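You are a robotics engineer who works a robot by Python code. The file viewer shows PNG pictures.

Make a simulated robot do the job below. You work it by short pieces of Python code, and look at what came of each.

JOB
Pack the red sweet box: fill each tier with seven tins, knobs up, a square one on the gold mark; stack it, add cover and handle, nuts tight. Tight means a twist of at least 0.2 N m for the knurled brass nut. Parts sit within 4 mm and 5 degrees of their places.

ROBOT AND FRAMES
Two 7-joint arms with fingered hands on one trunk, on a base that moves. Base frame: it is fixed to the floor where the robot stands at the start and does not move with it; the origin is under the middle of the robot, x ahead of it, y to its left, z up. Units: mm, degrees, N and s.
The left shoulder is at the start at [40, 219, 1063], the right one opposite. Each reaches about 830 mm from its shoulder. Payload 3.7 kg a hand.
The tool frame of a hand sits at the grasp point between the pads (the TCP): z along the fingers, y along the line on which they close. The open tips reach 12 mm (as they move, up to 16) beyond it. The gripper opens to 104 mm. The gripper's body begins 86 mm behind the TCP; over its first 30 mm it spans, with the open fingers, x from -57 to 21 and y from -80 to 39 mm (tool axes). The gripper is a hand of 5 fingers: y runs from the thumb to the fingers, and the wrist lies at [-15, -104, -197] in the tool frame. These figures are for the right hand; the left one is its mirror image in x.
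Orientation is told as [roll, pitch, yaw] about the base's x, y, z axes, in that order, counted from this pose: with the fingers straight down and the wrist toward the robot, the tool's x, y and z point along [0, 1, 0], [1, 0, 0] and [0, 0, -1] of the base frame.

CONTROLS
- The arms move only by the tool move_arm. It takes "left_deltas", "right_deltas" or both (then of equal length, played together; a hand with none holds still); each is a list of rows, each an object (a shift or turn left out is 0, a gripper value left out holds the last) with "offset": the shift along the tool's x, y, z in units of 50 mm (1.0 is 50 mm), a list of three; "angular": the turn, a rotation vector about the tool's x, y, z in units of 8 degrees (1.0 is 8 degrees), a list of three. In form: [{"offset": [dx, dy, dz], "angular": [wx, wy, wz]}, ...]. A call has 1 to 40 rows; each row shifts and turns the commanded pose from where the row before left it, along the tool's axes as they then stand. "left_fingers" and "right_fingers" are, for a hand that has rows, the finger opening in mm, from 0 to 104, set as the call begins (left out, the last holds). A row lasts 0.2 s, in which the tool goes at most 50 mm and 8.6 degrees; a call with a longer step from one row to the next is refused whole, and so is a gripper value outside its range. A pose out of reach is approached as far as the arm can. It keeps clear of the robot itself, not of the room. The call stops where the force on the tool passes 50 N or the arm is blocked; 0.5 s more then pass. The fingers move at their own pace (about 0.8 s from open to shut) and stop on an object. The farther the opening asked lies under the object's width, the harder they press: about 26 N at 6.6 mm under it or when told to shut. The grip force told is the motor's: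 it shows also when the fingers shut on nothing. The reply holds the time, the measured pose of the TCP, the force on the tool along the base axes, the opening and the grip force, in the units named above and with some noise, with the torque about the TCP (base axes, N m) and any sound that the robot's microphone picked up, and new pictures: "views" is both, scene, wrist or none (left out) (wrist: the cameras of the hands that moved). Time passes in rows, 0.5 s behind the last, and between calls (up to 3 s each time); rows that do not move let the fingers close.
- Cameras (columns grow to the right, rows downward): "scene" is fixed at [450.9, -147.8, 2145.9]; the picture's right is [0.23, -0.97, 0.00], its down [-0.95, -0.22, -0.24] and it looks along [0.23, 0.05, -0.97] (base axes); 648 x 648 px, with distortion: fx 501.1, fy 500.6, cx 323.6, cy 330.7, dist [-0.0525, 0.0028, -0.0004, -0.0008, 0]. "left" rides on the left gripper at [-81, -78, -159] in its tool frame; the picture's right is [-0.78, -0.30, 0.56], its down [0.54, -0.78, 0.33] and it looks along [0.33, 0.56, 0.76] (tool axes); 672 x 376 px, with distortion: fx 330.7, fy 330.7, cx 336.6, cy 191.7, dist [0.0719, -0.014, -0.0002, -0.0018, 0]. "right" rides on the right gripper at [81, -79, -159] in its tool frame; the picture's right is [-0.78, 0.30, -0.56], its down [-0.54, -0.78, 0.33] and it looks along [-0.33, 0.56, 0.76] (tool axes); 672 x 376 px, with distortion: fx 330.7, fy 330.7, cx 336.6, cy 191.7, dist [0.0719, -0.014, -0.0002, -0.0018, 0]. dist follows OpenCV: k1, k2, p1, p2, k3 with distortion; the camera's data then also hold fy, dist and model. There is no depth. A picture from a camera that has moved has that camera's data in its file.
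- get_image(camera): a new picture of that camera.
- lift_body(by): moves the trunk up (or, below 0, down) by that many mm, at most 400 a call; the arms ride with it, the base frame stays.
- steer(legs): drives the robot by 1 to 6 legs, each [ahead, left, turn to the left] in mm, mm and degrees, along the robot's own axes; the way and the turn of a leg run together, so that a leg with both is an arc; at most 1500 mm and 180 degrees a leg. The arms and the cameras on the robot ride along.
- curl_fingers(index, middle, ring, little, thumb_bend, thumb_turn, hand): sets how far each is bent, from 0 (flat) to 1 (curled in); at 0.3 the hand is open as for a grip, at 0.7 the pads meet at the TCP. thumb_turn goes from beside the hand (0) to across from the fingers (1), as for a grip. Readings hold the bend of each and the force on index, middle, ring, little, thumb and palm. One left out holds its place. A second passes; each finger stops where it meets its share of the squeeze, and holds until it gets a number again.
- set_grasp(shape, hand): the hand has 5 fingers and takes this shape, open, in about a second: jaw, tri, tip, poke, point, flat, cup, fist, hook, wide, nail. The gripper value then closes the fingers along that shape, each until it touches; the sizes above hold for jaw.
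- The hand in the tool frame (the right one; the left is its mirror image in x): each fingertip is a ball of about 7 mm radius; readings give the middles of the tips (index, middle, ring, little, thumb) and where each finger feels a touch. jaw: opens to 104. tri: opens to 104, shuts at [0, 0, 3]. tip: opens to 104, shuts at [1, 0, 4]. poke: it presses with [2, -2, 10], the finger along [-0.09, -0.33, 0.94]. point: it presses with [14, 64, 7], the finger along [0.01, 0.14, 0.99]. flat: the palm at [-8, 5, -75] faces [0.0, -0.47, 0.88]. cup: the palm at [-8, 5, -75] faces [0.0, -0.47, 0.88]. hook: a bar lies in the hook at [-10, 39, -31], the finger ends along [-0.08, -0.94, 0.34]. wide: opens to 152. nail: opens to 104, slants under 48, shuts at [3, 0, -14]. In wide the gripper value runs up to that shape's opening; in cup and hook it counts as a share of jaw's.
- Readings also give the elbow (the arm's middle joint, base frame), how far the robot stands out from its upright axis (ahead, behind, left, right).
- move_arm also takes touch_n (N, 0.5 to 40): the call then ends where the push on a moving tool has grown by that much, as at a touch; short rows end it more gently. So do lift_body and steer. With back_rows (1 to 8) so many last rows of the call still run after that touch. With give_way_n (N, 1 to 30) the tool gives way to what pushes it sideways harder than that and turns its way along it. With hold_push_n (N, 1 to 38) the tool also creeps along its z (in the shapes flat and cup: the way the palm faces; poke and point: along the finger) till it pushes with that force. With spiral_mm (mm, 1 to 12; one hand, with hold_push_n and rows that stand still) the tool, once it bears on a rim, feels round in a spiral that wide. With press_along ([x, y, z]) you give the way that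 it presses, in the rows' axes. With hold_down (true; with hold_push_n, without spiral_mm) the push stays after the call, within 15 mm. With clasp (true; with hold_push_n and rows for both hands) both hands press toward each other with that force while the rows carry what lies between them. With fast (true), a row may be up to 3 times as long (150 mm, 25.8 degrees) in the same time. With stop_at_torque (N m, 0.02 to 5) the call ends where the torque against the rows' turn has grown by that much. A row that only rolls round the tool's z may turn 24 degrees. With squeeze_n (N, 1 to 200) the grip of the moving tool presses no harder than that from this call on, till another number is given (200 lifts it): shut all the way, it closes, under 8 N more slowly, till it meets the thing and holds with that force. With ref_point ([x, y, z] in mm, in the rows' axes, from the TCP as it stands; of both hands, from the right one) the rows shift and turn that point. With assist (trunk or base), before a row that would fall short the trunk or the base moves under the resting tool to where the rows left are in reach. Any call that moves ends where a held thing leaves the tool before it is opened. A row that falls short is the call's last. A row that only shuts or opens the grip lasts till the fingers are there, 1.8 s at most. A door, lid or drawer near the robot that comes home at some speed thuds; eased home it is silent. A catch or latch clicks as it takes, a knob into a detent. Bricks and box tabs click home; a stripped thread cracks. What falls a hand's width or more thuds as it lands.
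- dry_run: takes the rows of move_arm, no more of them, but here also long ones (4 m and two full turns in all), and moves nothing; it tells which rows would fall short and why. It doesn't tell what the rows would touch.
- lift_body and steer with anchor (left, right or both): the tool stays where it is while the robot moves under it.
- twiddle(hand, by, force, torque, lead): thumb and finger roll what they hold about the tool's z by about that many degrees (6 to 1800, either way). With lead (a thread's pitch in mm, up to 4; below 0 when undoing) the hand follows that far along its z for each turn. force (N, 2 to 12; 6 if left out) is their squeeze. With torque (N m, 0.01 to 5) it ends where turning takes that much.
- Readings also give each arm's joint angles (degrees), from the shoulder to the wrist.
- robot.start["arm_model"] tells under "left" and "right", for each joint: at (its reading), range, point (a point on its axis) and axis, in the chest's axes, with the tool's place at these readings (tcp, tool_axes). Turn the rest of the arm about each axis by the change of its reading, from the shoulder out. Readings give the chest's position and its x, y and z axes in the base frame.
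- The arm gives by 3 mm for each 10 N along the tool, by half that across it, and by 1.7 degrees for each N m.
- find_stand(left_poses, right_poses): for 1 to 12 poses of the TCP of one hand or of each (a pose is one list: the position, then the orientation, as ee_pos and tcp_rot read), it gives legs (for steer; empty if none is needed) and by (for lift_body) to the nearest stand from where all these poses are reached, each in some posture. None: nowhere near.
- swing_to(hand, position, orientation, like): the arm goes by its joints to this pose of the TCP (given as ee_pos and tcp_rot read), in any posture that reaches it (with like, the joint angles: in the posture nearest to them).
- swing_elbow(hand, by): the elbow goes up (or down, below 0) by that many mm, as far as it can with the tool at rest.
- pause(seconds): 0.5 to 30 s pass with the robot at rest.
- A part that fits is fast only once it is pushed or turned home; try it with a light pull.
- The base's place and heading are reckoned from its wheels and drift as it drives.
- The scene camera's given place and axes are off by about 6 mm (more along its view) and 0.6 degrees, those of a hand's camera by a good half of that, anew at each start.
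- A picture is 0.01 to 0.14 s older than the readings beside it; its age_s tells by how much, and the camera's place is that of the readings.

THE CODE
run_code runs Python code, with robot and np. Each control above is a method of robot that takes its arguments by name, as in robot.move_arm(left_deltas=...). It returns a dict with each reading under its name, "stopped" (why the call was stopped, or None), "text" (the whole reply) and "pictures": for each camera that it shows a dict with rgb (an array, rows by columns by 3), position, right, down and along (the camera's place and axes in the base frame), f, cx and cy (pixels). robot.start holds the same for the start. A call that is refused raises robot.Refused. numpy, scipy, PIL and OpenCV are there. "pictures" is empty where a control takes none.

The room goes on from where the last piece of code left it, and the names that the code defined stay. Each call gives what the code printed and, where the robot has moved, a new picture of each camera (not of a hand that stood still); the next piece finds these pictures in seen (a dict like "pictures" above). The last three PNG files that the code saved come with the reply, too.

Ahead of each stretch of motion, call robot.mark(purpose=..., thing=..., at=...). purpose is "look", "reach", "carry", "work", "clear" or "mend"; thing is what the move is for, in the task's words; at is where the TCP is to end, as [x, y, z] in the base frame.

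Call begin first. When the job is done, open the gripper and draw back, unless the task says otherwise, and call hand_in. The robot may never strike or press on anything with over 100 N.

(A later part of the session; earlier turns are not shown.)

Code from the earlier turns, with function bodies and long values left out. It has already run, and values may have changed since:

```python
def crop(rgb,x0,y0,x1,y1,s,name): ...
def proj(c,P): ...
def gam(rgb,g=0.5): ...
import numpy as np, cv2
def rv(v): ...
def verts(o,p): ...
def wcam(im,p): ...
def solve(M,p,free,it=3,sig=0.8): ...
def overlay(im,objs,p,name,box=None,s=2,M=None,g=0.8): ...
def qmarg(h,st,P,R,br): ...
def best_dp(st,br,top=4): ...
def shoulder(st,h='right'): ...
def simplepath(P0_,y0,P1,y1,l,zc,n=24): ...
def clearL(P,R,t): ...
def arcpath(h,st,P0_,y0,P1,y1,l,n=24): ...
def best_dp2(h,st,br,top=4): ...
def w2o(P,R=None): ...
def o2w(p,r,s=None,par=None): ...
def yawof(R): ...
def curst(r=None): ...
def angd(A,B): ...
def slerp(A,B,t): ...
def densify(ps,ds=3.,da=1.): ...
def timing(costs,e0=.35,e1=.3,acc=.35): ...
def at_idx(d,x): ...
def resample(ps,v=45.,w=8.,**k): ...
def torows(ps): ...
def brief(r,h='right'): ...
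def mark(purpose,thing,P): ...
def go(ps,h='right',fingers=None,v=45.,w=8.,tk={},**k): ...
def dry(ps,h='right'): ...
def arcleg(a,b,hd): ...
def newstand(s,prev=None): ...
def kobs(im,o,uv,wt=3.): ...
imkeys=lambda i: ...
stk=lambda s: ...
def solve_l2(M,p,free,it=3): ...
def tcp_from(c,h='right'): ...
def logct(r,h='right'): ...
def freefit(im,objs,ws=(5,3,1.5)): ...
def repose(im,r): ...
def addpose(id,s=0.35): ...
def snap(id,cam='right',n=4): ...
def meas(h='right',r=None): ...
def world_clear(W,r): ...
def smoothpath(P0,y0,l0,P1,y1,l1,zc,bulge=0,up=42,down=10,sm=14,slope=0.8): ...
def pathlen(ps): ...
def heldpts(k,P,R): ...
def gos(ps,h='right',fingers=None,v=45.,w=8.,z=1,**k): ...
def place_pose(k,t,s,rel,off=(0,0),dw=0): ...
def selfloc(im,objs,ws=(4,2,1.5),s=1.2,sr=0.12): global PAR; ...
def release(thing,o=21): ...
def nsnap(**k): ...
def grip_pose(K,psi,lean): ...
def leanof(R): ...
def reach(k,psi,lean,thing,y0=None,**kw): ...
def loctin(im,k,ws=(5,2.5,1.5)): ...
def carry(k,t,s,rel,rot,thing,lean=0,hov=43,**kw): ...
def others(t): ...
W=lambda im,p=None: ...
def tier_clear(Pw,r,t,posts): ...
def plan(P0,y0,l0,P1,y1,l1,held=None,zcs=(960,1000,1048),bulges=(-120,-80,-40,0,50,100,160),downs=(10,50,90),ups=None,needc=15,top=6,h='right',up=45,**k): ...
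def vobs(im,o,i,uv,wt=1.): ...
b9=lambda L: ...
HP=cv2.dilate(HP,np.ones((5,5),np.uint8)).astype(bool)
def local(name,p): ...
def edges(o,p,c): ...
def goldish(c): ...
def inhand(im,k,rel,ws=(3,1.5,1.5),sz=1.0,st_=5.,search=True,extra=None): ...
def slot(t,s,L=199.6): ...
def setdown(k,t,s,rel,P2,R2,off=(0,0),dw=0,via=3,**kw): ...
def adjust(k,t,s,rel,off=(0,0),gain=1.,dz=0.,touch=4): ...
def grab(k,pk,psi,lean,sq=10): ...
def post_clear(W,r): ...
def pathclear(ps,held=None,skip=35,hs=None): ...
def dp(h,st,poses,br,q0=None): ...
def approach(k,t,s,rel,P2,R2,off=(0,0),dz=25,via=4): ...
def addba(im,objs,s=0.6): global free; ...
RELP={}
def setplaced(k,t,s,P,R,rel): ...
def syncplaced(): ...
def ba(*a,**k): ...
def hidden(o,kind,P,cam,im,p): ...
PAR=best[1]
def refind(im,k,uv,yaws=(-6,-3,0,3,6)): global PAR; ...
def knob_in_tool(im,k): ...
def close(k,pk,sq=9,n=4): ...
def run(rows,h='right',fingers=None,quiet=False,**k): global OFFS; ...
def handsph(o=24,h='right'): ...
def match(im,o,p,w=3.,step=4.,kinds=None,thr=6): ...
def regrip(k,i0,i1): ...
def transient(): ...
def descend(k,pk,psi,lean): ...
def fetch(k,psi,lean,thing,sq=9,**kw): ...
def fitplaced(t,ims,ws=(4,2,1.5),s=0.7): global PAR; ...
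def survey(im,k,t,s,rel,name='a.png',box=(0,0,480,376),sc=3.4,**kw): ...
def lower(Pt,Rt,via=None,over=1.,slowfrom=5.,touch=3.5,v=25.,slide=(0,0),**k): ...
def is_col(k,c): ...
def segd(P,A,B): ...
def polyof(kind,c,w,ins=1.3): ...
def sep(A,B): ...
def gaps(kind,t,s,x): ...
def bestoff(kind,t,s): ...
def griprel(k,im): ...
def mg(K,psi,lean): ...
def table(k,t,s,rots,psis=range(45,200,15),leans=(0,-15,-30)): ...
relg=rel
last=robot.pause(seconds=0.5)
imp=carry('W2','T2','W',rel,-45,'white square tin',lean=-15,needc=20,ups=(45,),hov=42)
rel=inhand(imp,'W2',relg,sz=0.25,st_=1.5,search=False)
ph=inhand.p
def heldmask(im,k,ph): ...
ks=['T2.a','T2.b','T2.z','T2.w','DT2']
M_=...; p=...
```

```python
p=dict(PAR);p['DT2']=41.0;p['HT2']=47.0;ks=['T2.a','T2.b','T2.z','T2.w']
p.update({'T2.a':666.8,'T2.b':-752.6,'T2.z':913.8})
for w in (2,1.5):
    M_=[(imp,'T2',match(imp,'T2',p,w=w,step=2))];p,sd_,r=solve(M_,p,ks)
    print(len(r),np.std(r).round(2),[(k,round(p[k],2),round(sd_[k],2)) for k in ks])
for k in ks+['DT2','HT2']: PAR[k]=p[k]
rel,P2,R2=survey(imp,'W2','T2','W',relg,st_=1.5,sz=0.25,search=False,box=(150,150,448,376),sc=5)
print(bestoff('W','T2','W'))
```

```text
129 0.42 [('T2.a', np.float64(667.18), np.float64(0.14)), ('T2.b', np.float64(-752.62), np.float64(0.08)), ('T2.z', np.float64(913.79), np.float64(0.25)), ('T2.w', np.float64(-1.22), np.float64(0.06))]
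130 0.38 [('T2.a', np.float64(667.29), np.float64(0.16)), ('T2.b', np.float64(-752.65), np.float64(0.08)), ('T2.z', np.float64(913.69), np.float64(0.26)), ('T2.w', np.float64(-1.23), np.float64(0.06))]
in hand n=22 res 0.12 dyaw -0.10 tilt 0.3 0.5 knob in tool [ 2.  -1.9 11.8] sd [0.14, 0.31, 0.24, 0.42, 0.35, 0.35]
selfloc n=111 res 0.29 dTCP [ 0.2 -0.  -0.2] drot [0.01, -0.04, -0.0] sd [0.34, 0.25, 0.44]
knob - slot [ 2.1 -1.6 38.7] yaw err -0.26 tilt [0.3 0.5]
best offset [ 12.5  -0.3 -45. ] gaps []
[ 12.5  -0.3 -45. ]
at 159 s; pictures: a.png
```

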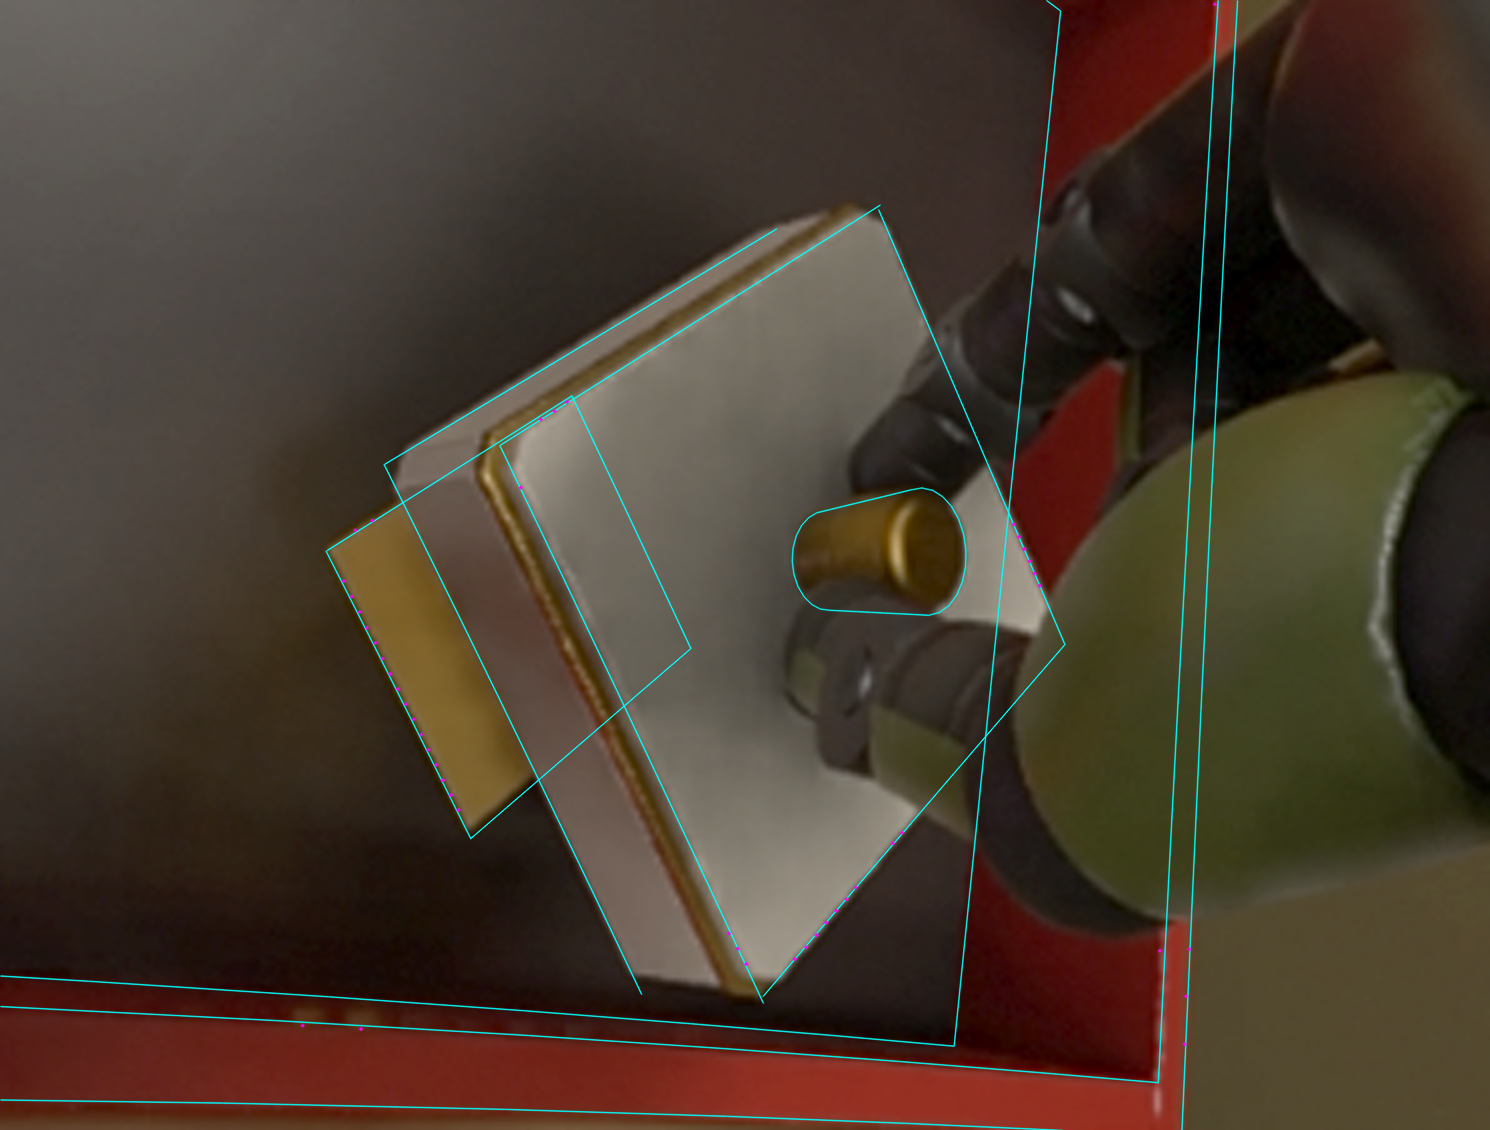

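```python
print({k:np.round(np.array(v[1:])-np.r_[0,0,0],1).tolist() for k,v in RELP.items()})
PAR.update({'T2.a':666.85,'T2.b':-752.6,'T2.z':913.8,'T2.w':-1.27,'DT2':40.6})
rel,P2,R2=survey(imp,'W2','T2','W',relg,st_=1.5,sz=0.25,search=False)
im2=setdown('W2','T2','W',rel,P2,R2,off=(0,0),via=8,v=15); im2['notbot']=True
rel,P2,R2=survey(im2,'W2','T2','W',relg,st_=1.5,sz=0.25,search=False)
```

```text
{'W1_p': [-49.2, 0.3, 44.6], 'B4_p': [68.4, 0.3, 180.1], 'B2_p': [0.8, 67.2, -90.3], 'G2_p': [-67.0, -65.0, -134.8], 'Y2_p': [-83.9, 50.9, -0.4], 'P2_p': [25.6, -74.5, -90.6], 'Y3_p': [2.0, -32.6, 89.5]}
in hand n=22 res 0.12 dyaw -0.10 tilt 0.3 0.5 knob in tool [ 2.  -1.9 11.8] sd [0.14, 0.31, 0.24, 0.42, 0.35, 0.35]
selfloc n=110 res 0.32 dTCP [-0.1  0.  -0. ] drot [0.01, -0.03, -0.01] sd [0.36, 0.25, 0.45]
knob - slot [ 2.2 -1.6 38.4] yaw err -0.23 tilt [0.3 0.5]
to [ -2.3   1.7 -38.3] turn 0.6 hand clear 15.9
R t=161.8 stop= None P [ 618.  -750.9  904.7] yaw -16.2 z-axis [ -3.3 -14.2] F [-0.5, 0.4, 0.2] M [0.02, -0.08, 0.01] open 7.8 grip 11.6 q [122 137 -86  65  66 -63 -36] elb [ 337. -463. 1050.]
   meas-cmd [0.1 0.8 3.4] [ 0.  -0.2  0.1]
 at [-1.   0.2 -0.5] [13.0, 0.1, 0.0, 0.0, 11.0, 0.0]
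in hand n=9 res 0.02 dyaw 0.05 tilt -0.3 -1.0 knob in tool [ 2.6 -1.9 11.7] sd [0.88, 0.54, 0.25, 1.68, 1.18, 1.43]
selfloc n=79 res 0.27 dTCP [ 0.3 -0.6  0.5] drot [0.0, -0.05, -0.07] sd [0.55, 0.17, 0.47]
knob - slot [-0.5  0.1  0. ] yaw err 0.26 tilt [-0.3 -1. ]
at 162 s; pictures: scene, right, a.png
```

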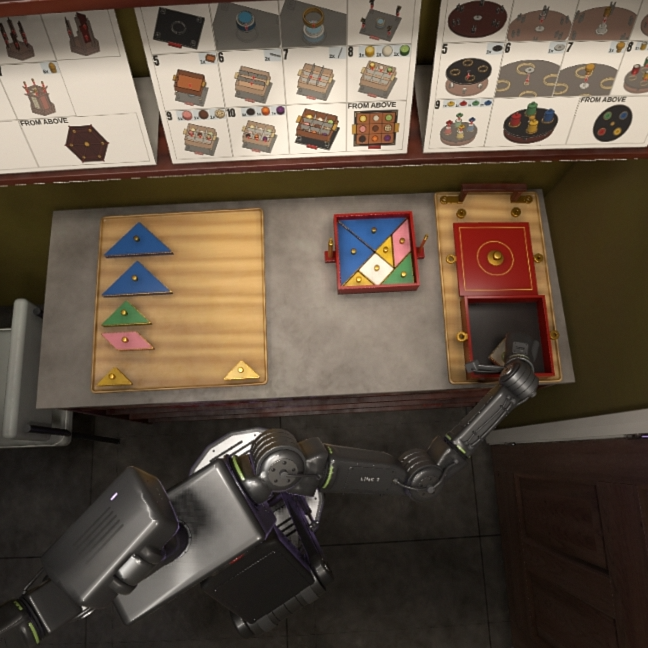

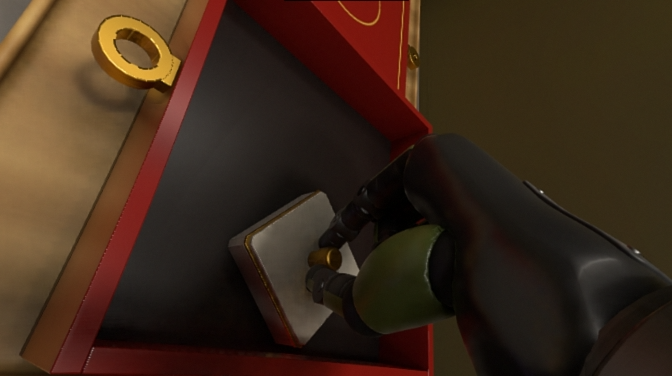

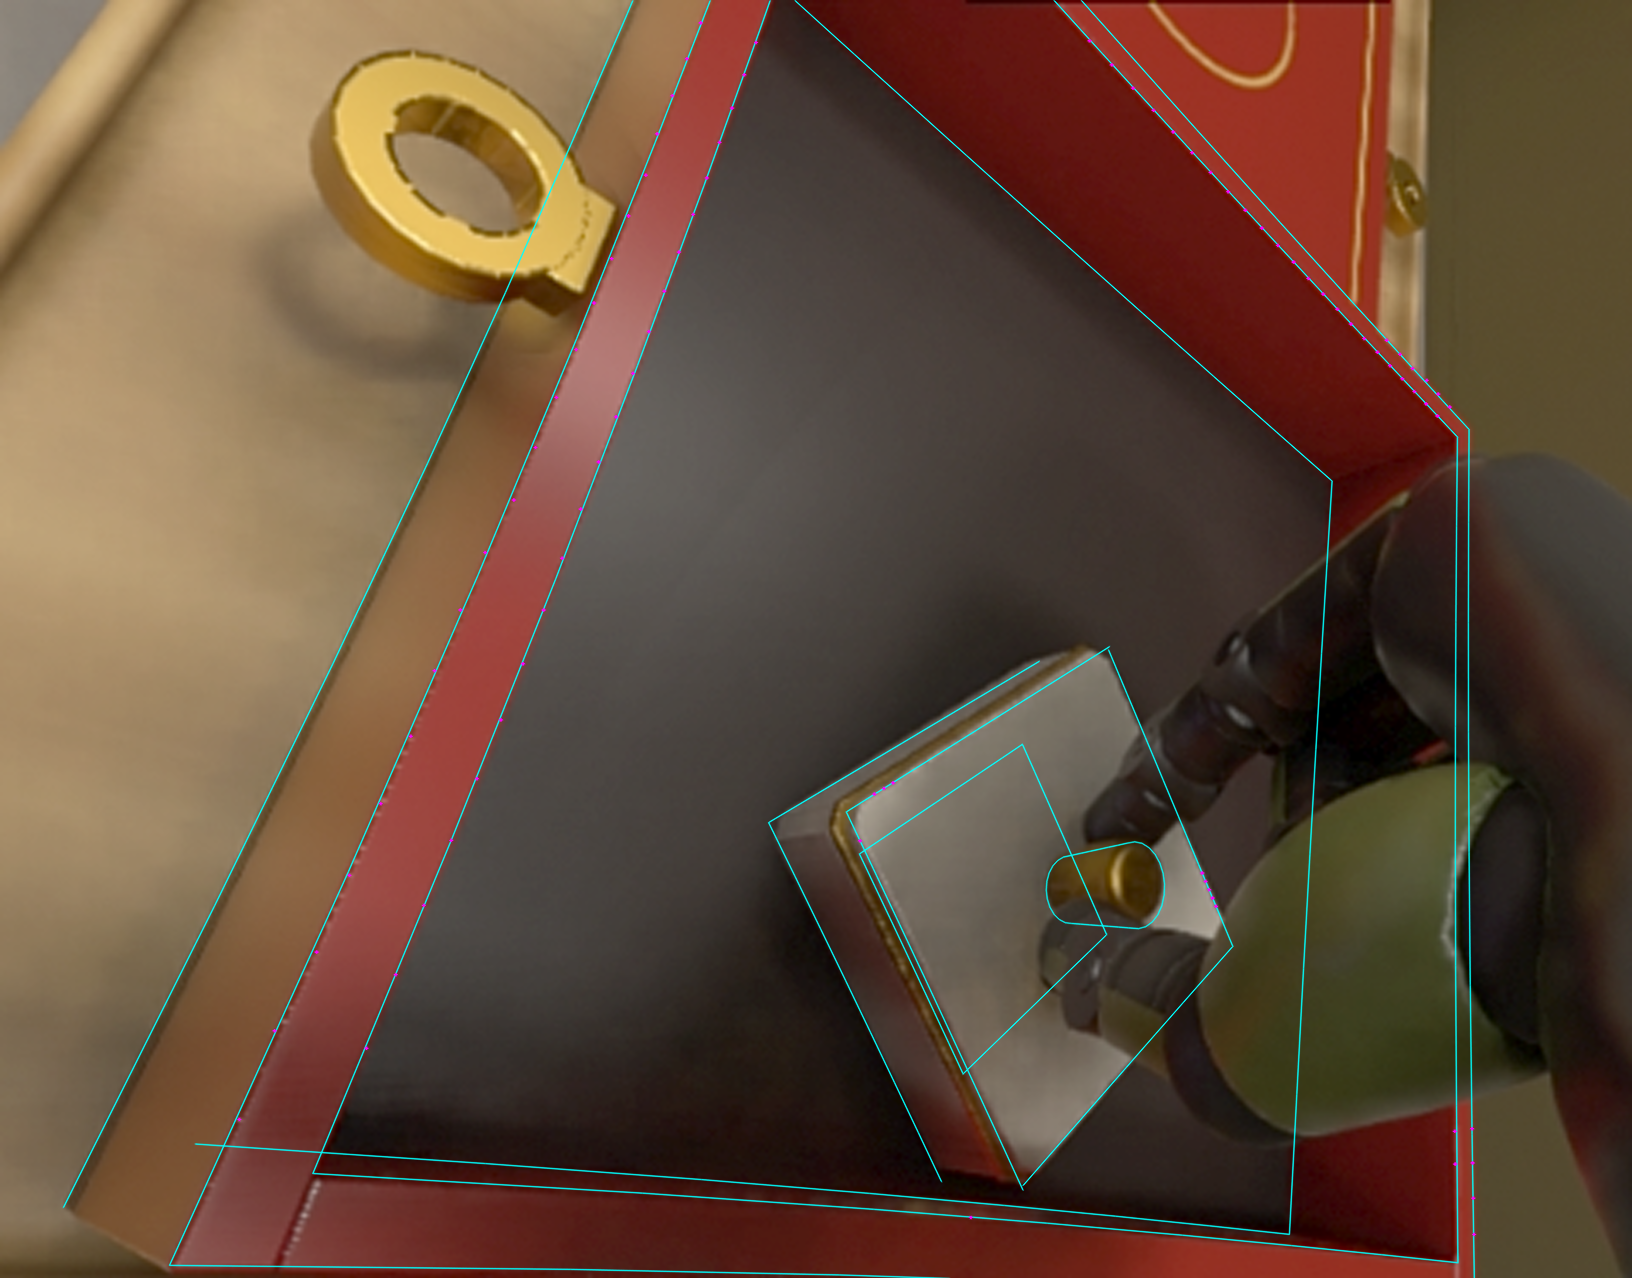

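```python
setplaced('W2','T2','W',P2,R2,rel);imW=im2
release('white square tin',17)
st=curst()
table('B3','T2','Bfar',(-180,),range(75,150,15));table('B1','T2','Bfar',(-180,),range(75,150,15))
table('B1','T2','Bleft',(-90,),range(15,105,15));table('B3','T2','Bleft',(-90,),range(15,105,15))
```

```text
meas-cmd [-0.2  0.8  3. ] [ 0.  -0.1 -0. ]
open 18.0 [-1.0, 0.8, 3.8]
B3 Bfar rot -180 psi 75 -> -105   48/   9/ 27 |   50/ -49/ 21 |   50/ -92/ 14
B3 Bfar rot -180 psi 90 -> -90   26/  24/ 31 |   51/ -23/ 26 |   53/ -57/ 18
B3 Bfar rot -180 psi 105 -> -75   -0/  32/ 26 |   49/  15/ 20 |   53/ -23/ 12
B3 Bfar rot -180 psi 120 -> -60  -43/  32/ 20 |   24/  30/ 15 |   53/  22/  9
B3 Bfar rot -180 psi 135 -> -45  -70/  24/ 16 |   -4/  38/ 11 |   42/  41/  6
B1 Bfar rot -180 psi 75 -> -105  -67/   9/ 27 |  -30/ -49/ 21 |   18/ -92/ 14
B1 Bfar rot -180 psi 90 -> -90  -92/  24/ 31 |  -45/ -23/ 26 |   12/ -57/ 18
B1 Bfar rot -180 psi 105 -> -75 -119/  32/ 26 |  -68/  15/ 20 |   -5/ -23/ 12
B1 Bfar rot -180 psi 120 -> -60 -146/  32/ 20 |  -94/  30/ 15 |  -46/  22/  9
B1 Bfar rot -180 psi 135 -> -45 -171/  24/ 16 | -122/  38/ 11 |  -78/  41/  6
B1 Bleft rot -90 psi 15 -> -75  -28/  27/  8 |  -48/  30/  7 |  -72/  36/  4
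B1 Bleft rot -90 psi 30 -> -60  -26/  27/ 11 |  -31/  27/  8 |  -42/  32/  4
B1 Bleft rot -90 psi 45 -> -45  -33/  28/ 15 |  -22/  26/ 11 |   -2/  28/  6
B1 Bleft rot -90 psi 60 -> -30  -47/  22/ 20 |  -22/  26/ 15 |   14/  24/  9
B1 Bleft rot -90 psi 75 -> -15  -67/  22/ 27 |  -30/  24/ 21 |   18/  21/ 14
B1 Bleft rot -90 psi 90 -> 0  -92/  24/ 31 |  -45/  20/ 26 |   12/  22/ 18
B3 Bleft rot -90 psi 15 -> -75   43/  27/  8 |   33/  30/  7 |   22/  36/  4
B3 Bleft rot -90 psi 30 -> -60   47/  27/ 11 |   39/  27/  8 |   31/  32/  4
B3 Bleft rot -90 psi 45 -> -45   49/  28/ 15 |   44/  26/ 11 |   39/  28/  6
B3 Bleft rot -90 psi 60 -> -30   50/  22/ 20 |   48/  26/ 15 |   45/  24/  9
B3 Bleft rot -90 psi 75 -> -15   48/  22/ 27 |   50/  24/ 21 |   50/  21/ 14
B3 Bleft rot -90 psi 90 -> 0   26/  24/ 31 |   51/  20/ 26 |   53/  22/ 18
at 163 s; pictures: scene, right
```

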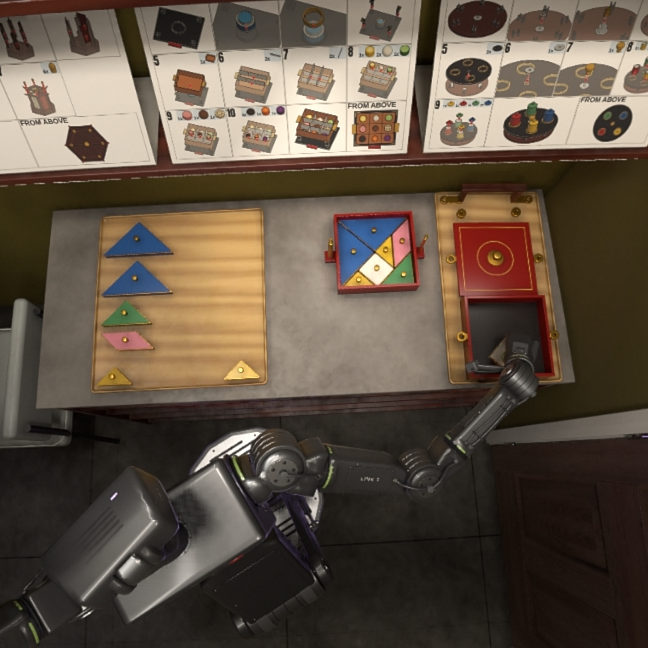

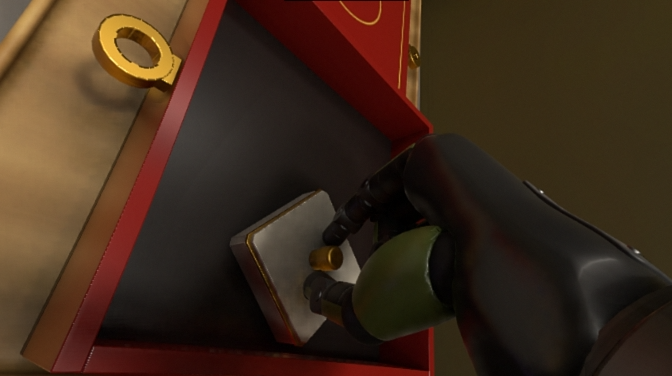

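```python
rel=fetch('B3',118,-15,'big blue tin',sq=18);relg=rel
```

```text
plan z,bulge,up,down,clear,margin,len (960, 50, 30, 10, 35, 10, 1060) 24 ok
R t=169.6 stop= None P [861.8 222.9 927.6] yaw 118.1 z-axis [12.9  6.9] F [-0.6, 0.4, -0.5] M [0.01, 0.02, 0.02] open 26.2 grip 0.0 q [ 89  23 -99  49 128 -57 -80] elb [ 696. -115. 1158.]
   meas-cmd [-0.6  0.3  1.9] [-0.1  0.1  0.1]
 err [-1.1 -0.3 -2.3]
tin B3 n=95 res 0.21 moved [-0.1 -0.   0. ] yaw 0.79 [0.1, 0.14, 0.09]
   meas-cmd [-0.1 -0.2  2.5] [-0.1  0.2  0.1]
at knob err [ 0.5 -0.4  0.6] [0.4, 0.5, -0.7]
knob in tool [ 0.3 -2.   3.1] tips above lid 10.2 n 66 res 0.26 tips [0.5, 20.1, 3.9] [-0.6, -20.9, 2.9]
R t=172.6 stop= None P [863.2 222.3 900. ] yaw 117.9 z-axis [13.   6.9] F [-0.2, 0.3, 0.1] M [0.01, 0.01, 0.0] open 6.6 grip 17.7 q [ 86  23 -98  48 127 -55 -82] elb [ 696. -113. 1142.]
   meas-cmd [-0.3 -0.7  2. ] [-0.1  0.2  0.1]
touch [[1.5, 5.8, 3.8], None, None, None, [0.0, -7.7, 2.7]] [0.3, 10.0, 4.6] [0.6, -12.7, 3.2] [17.8, 0.1, 0.0, 0.0, 17.9, 0.0]
in hand n=80 res 0.19 dyaw -0.01 tilt 0.0 -0.1 knob in tool [ 2.7 -2.3 12. ] sd [0.14, 0.15, 0.35, 0.06, 0.23, 0.36]
at 173 s; pictures: scene, right, left, a.png, b.png
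```

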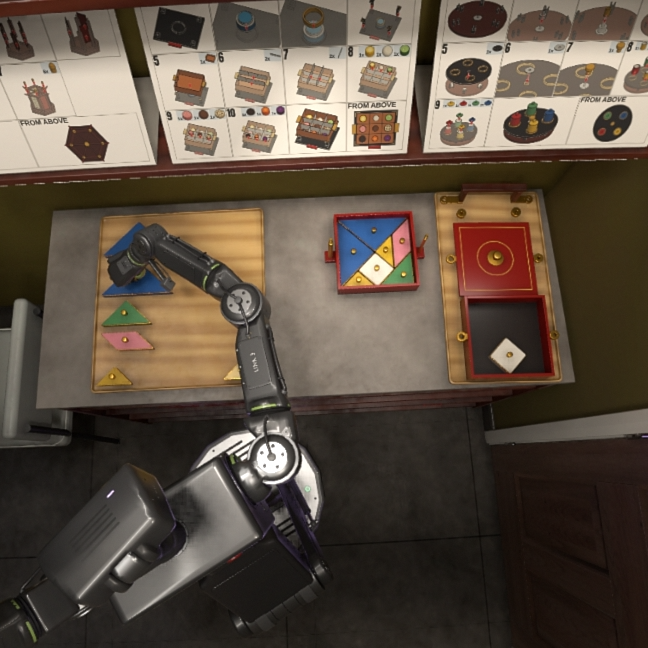

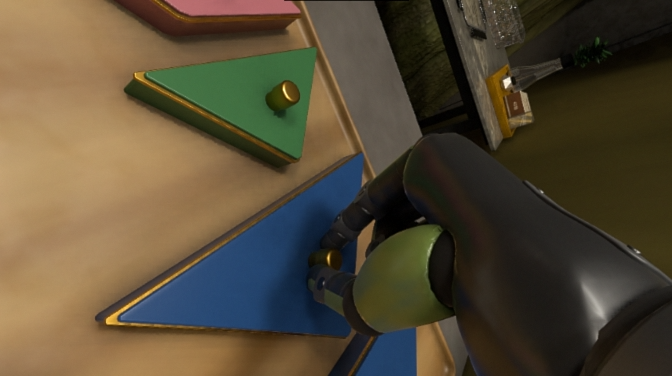

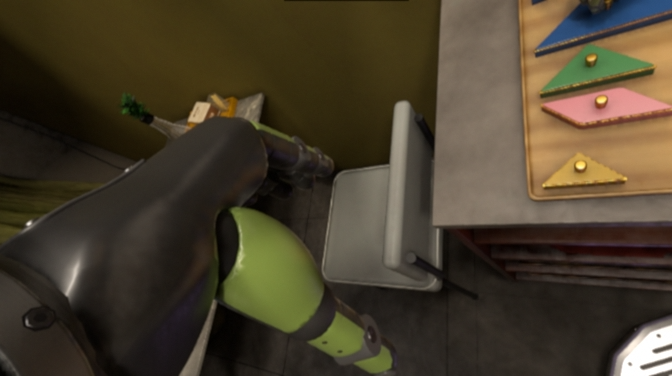

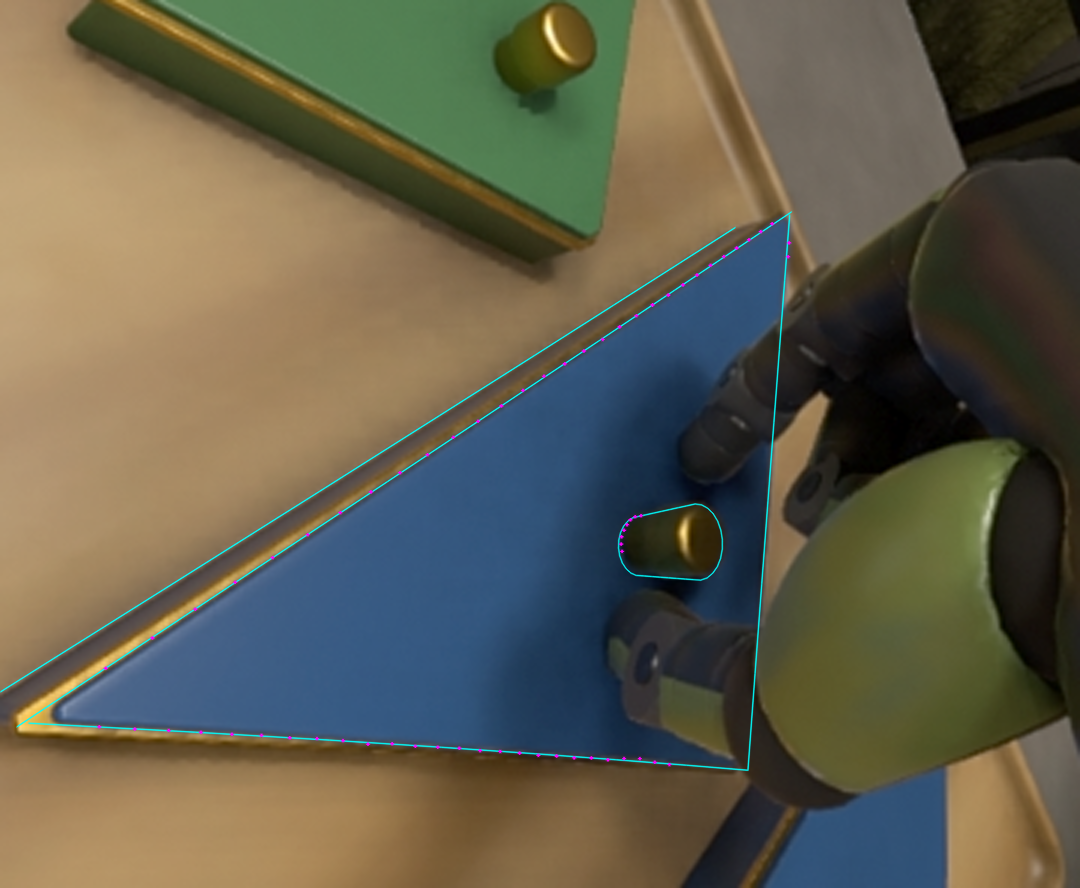

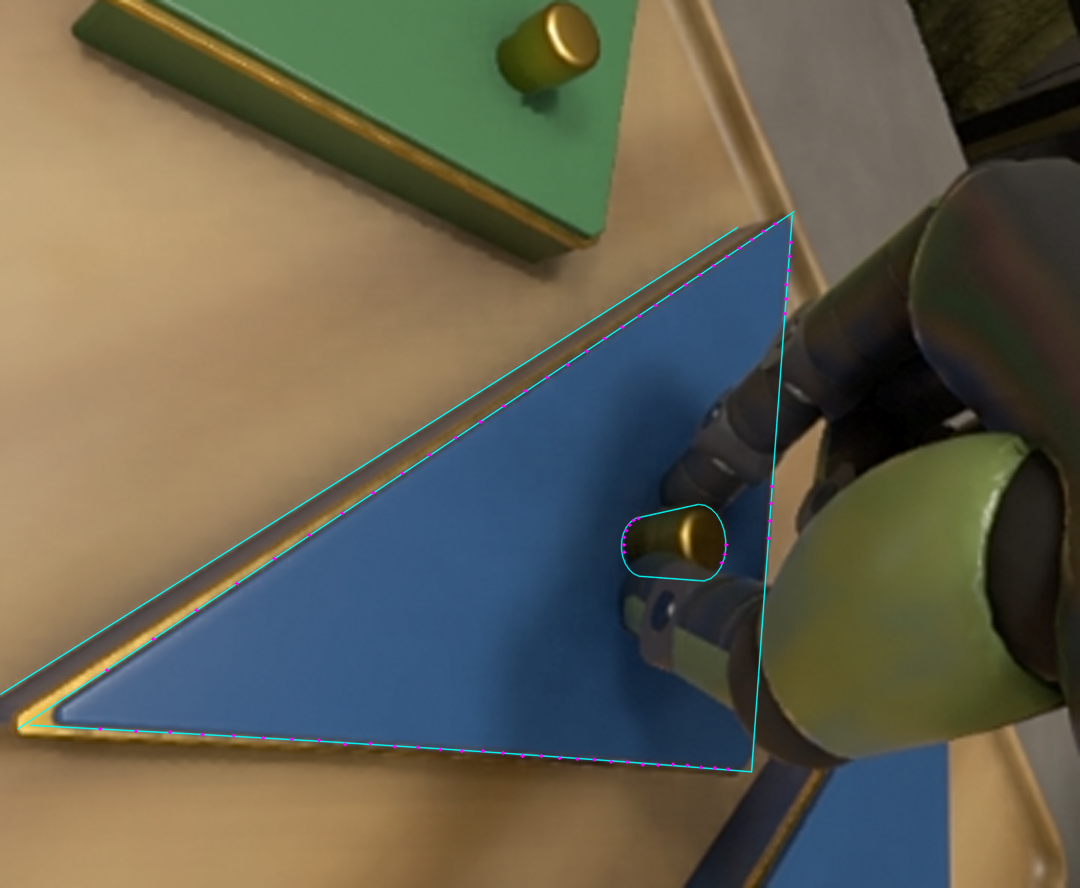

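```python
imp=carry('B3','T2','Bfar',rel,-180,'big blue tin',lean=-15,needc=24,ups=(45,),hov=54)
if imp is not None:
    imp['notbot']=True;rel,P2,R2=survey(imp,'B3','T2','Bfar',relg,sz=0.6,search=True)
```

```text
plan z,bulge,up,down,clear,margin,len (1048, 50, 45, 10, 29, 29, 1111) 25 ok
R t=180.4 stop= stopped in row 31 (right hand): the held thing left the tool; the commanded pose is now the measured one P [ 725.8 -754.7  964.7] yaw -64.0 z-axis [-13.4  -6.1] F [0.8, 0.5, 0.9] M [-0.01, 0.01, -0.01] open 0.0 grip 15.0 q [134 109 -99  47  28 -77  24] elb [ 486. -463. 1101.]
   meas-cmd [0. 0. 0.] [0. 0. 0.]
 err [-0.9  1.  -0.8] [0.0, 0.0, 0.1, 0.1, 0.0, 0.1] None
in hand n=29 res 0.35 dyaw 6.49 tilt -1.8 -11.2 knob in tool [-0.5 -4.3 13.4] sd [0.39, 0.54, 0.57, 0.65, 2.23, 1.28]
selfloc n=77 res 0.40 dTCP [ 0.2 -0.3 -1.8] drot [0.02, -0.07, -0.11] sd [0.32, 0.35, 0.56]
knob - slot [-4.6  1.1 56.8] yaw err 6.81 tilt [ -1.8 -11.3]
at 180 s; pictures: scene, right, left, a.png
```

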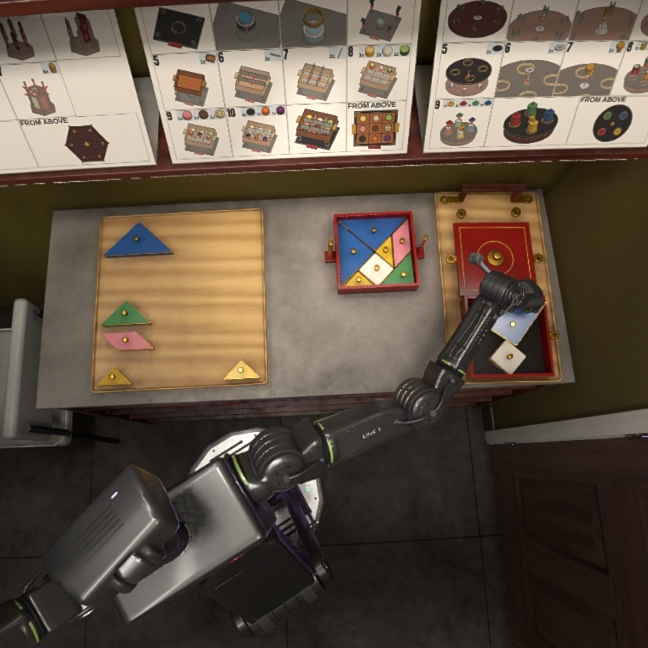

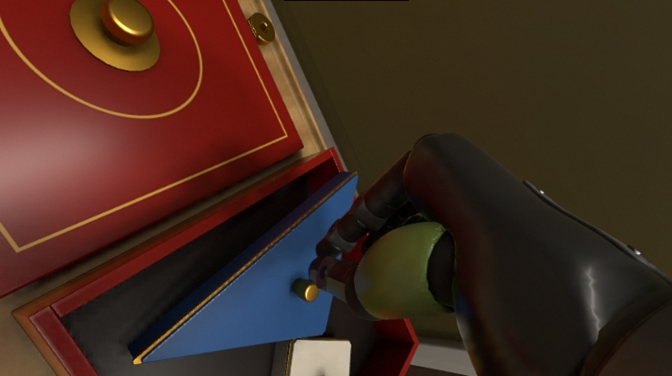

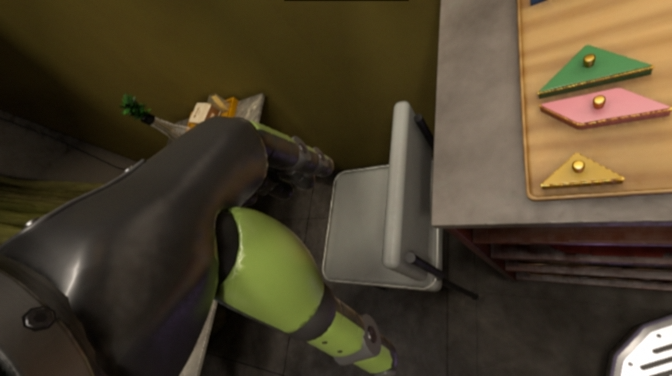

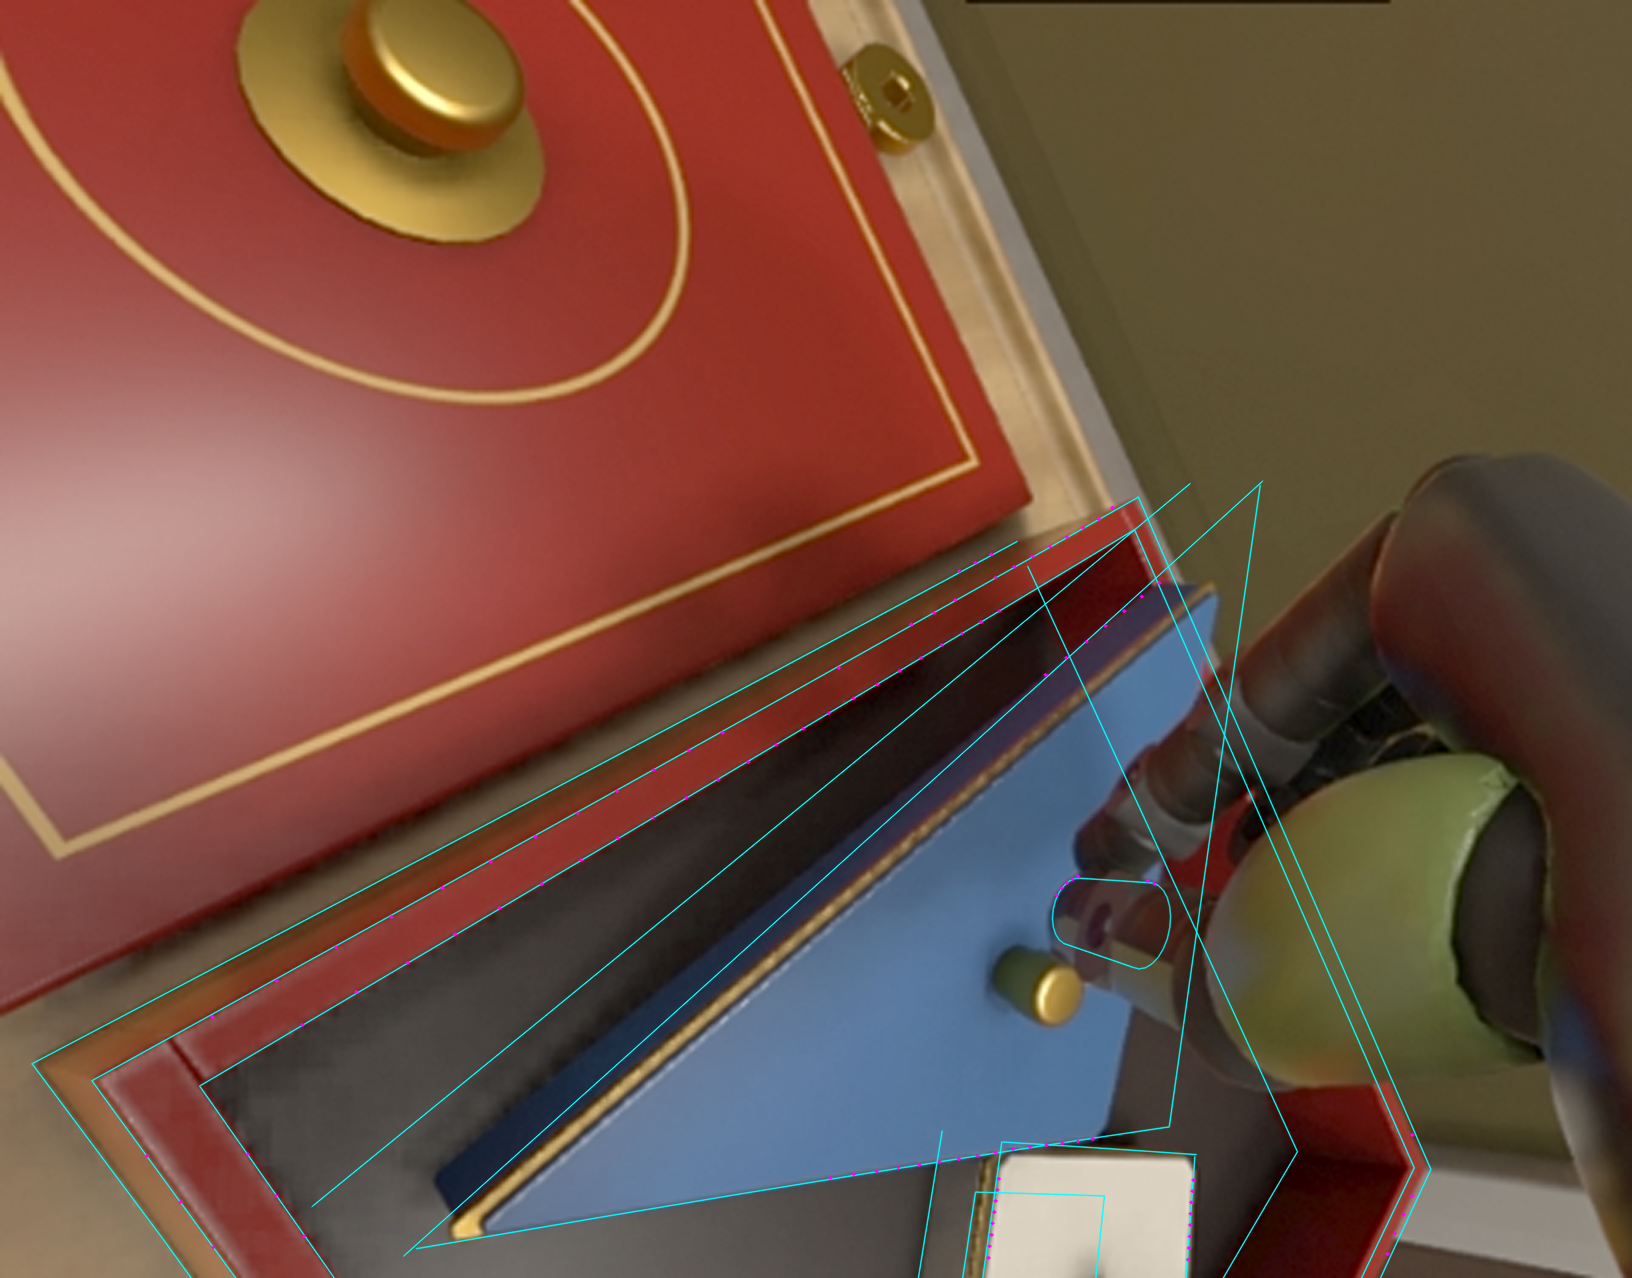

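```python
print(last['text'][:2500])
iS2=snap('S2','scene',6)
crop(iS2['rgb'],430,270,580,400,8,'a.png')
crop(gam(imp['rgb'],0.7) if 'gam' in globals() else imp['rgb'],100,130,440,376,4.5,'b.png')
```

```text
clock: 180.4
left_ee_pos: [289.9, 484.1, 1273.9]
left_tcp_rot: [0.0, 0.1, 45.6]
left_force: [-0.2, -0.4, -0.1]
left_moment: [0.02, -0.02, 0.03]
left_opening: 103.6
left_grasp_force: 0.0
left_shape: jaw
left_bend: [0.3, 0.3, 0.3, 0.3, 0.3, 0.97]
left_finger forces: [0.0, 0.0, 0.0, 0.1, 0.1, 0.1]
left_fingertips: [[-6.6, 57.9, 3.9], [11.2, 59.5, 4.3], [28.3, 60.2, -0.3], [43.9, 57.2, -19.1], [0.5, -58.6, 1.7]]
left_joint angles: [7.2, 130.0, 37.9, 113.2, 122.0, -78.1, 42.9]
left_elbow: [-72.3, 404.7, 1375.8]
right_ee_pos: [901.6, -531.5, 964.7]
right_tcp_rot: [-14.9, 0.4, -48.5]
right_force: [0.8, 0.5, 0.9]
right_moment: [-0.01, 0.01, -0.01]
right_opening: 0.0
right_grasp_force: 15.0
right_shape: tip
right_bend: [0.68, 0.93, 0.95, 0.96, 0.7, 1.0]
right_finger forces: [0.0, 0.0, 0.1, 0.1, 0.0, 0.1]
right_fingertips: [[1.9, 5.0, 4.5], [-9.2, -3.8, -46.7], [-25.0, -6.9, -56.2], [-36.7, -6.8, -62.3], [1.5, -7.1, 3.7]]
right_joint angles: [134.0, 109.0, -99.0, 47.4, 28.0, -77.2, 24.0]
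right_elbow: [593.0, -313.9, 1101.3]
right joints allow a turn about the tool's z of: [30.0, -40.0]
trunk travel left (down, up): [-399.0, 72.0]
robot x, y, heading: [234.9, 67.8, 45.5]
stands out: [417.0, 346.0, 531.0, 938.0]
chest position: [232.7, 62.1, 1162.0]
chest axes: [[0.7011, 0.7131, 0.0008], [-0.7131, 0.7011, 0.0017], [0.0007, -0.0018, 1.0]]
stopped in row 31 (right hand): the held thing left the tool; the commanded pose is now the measured one
Traceback (most recent call last):
  File "code87", line 3, in <module>
    crop(iS2['rgb'],430,270,580,400,8,'a.png')
         ~~~^^^^^^^
KeyError: 'rgb'
at 180 s; pictures: none, as the robot has not moved
```

```python
print([k for k in imp.keys()])
key=[k for k in imp if isinstance(imp[k],np.ndarray) and imp[k].ndim==3][0];print(key)
crop(iS2[key],430,270,580,400,8,'a.png')
crop(gam(imp[key],0.7),100,130,440,376,4.5,'b.png')
```

```text
['c', 'cam', 'stand', 'id', 'f', 'r', 'mask', 'nomark', 'notbot', 'kinds']
f
Traceback (most recent call last):
  File "code88", line 3, in <module>
    crop(iS2[key],430,270,580,400,8,'a.png')
    ~~~~^^^^^^^^^^^^^^^^^^^^^^^^^^^^^^^^^^^^
  File "code1", line 10, in crop
    im=Image.fromarray(rgb[y0:y1,x0:x1]).resize((int((x1-x0)*s),int((y1-y0)*s)),Image.BICUBIC); im.save(name)
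       ~~~~~~~~~~~~~~~^^^^^^^^^^^^^^^^^^
TypeError: Cannot handle this data type: (1, 1, 3), <f8
at 180 s; pictures: none, as the robot has not moved
```

```python
print(imp['c'].keys())
crop(iS2['c']['rgb'],430,270,580,400,8,'a.png')
crop(gam(imp['c']['rgb'],0.7),100,130,440,376,4.5,'b.png')
```

```text
dict_keys(['position', 'right', 'down', 'along', 'f', 'cx', 'cy', 'fy', 'dist', 'model', 'age_s', 'rgb'])
at 180 s; pictures: a.png, b.png
```

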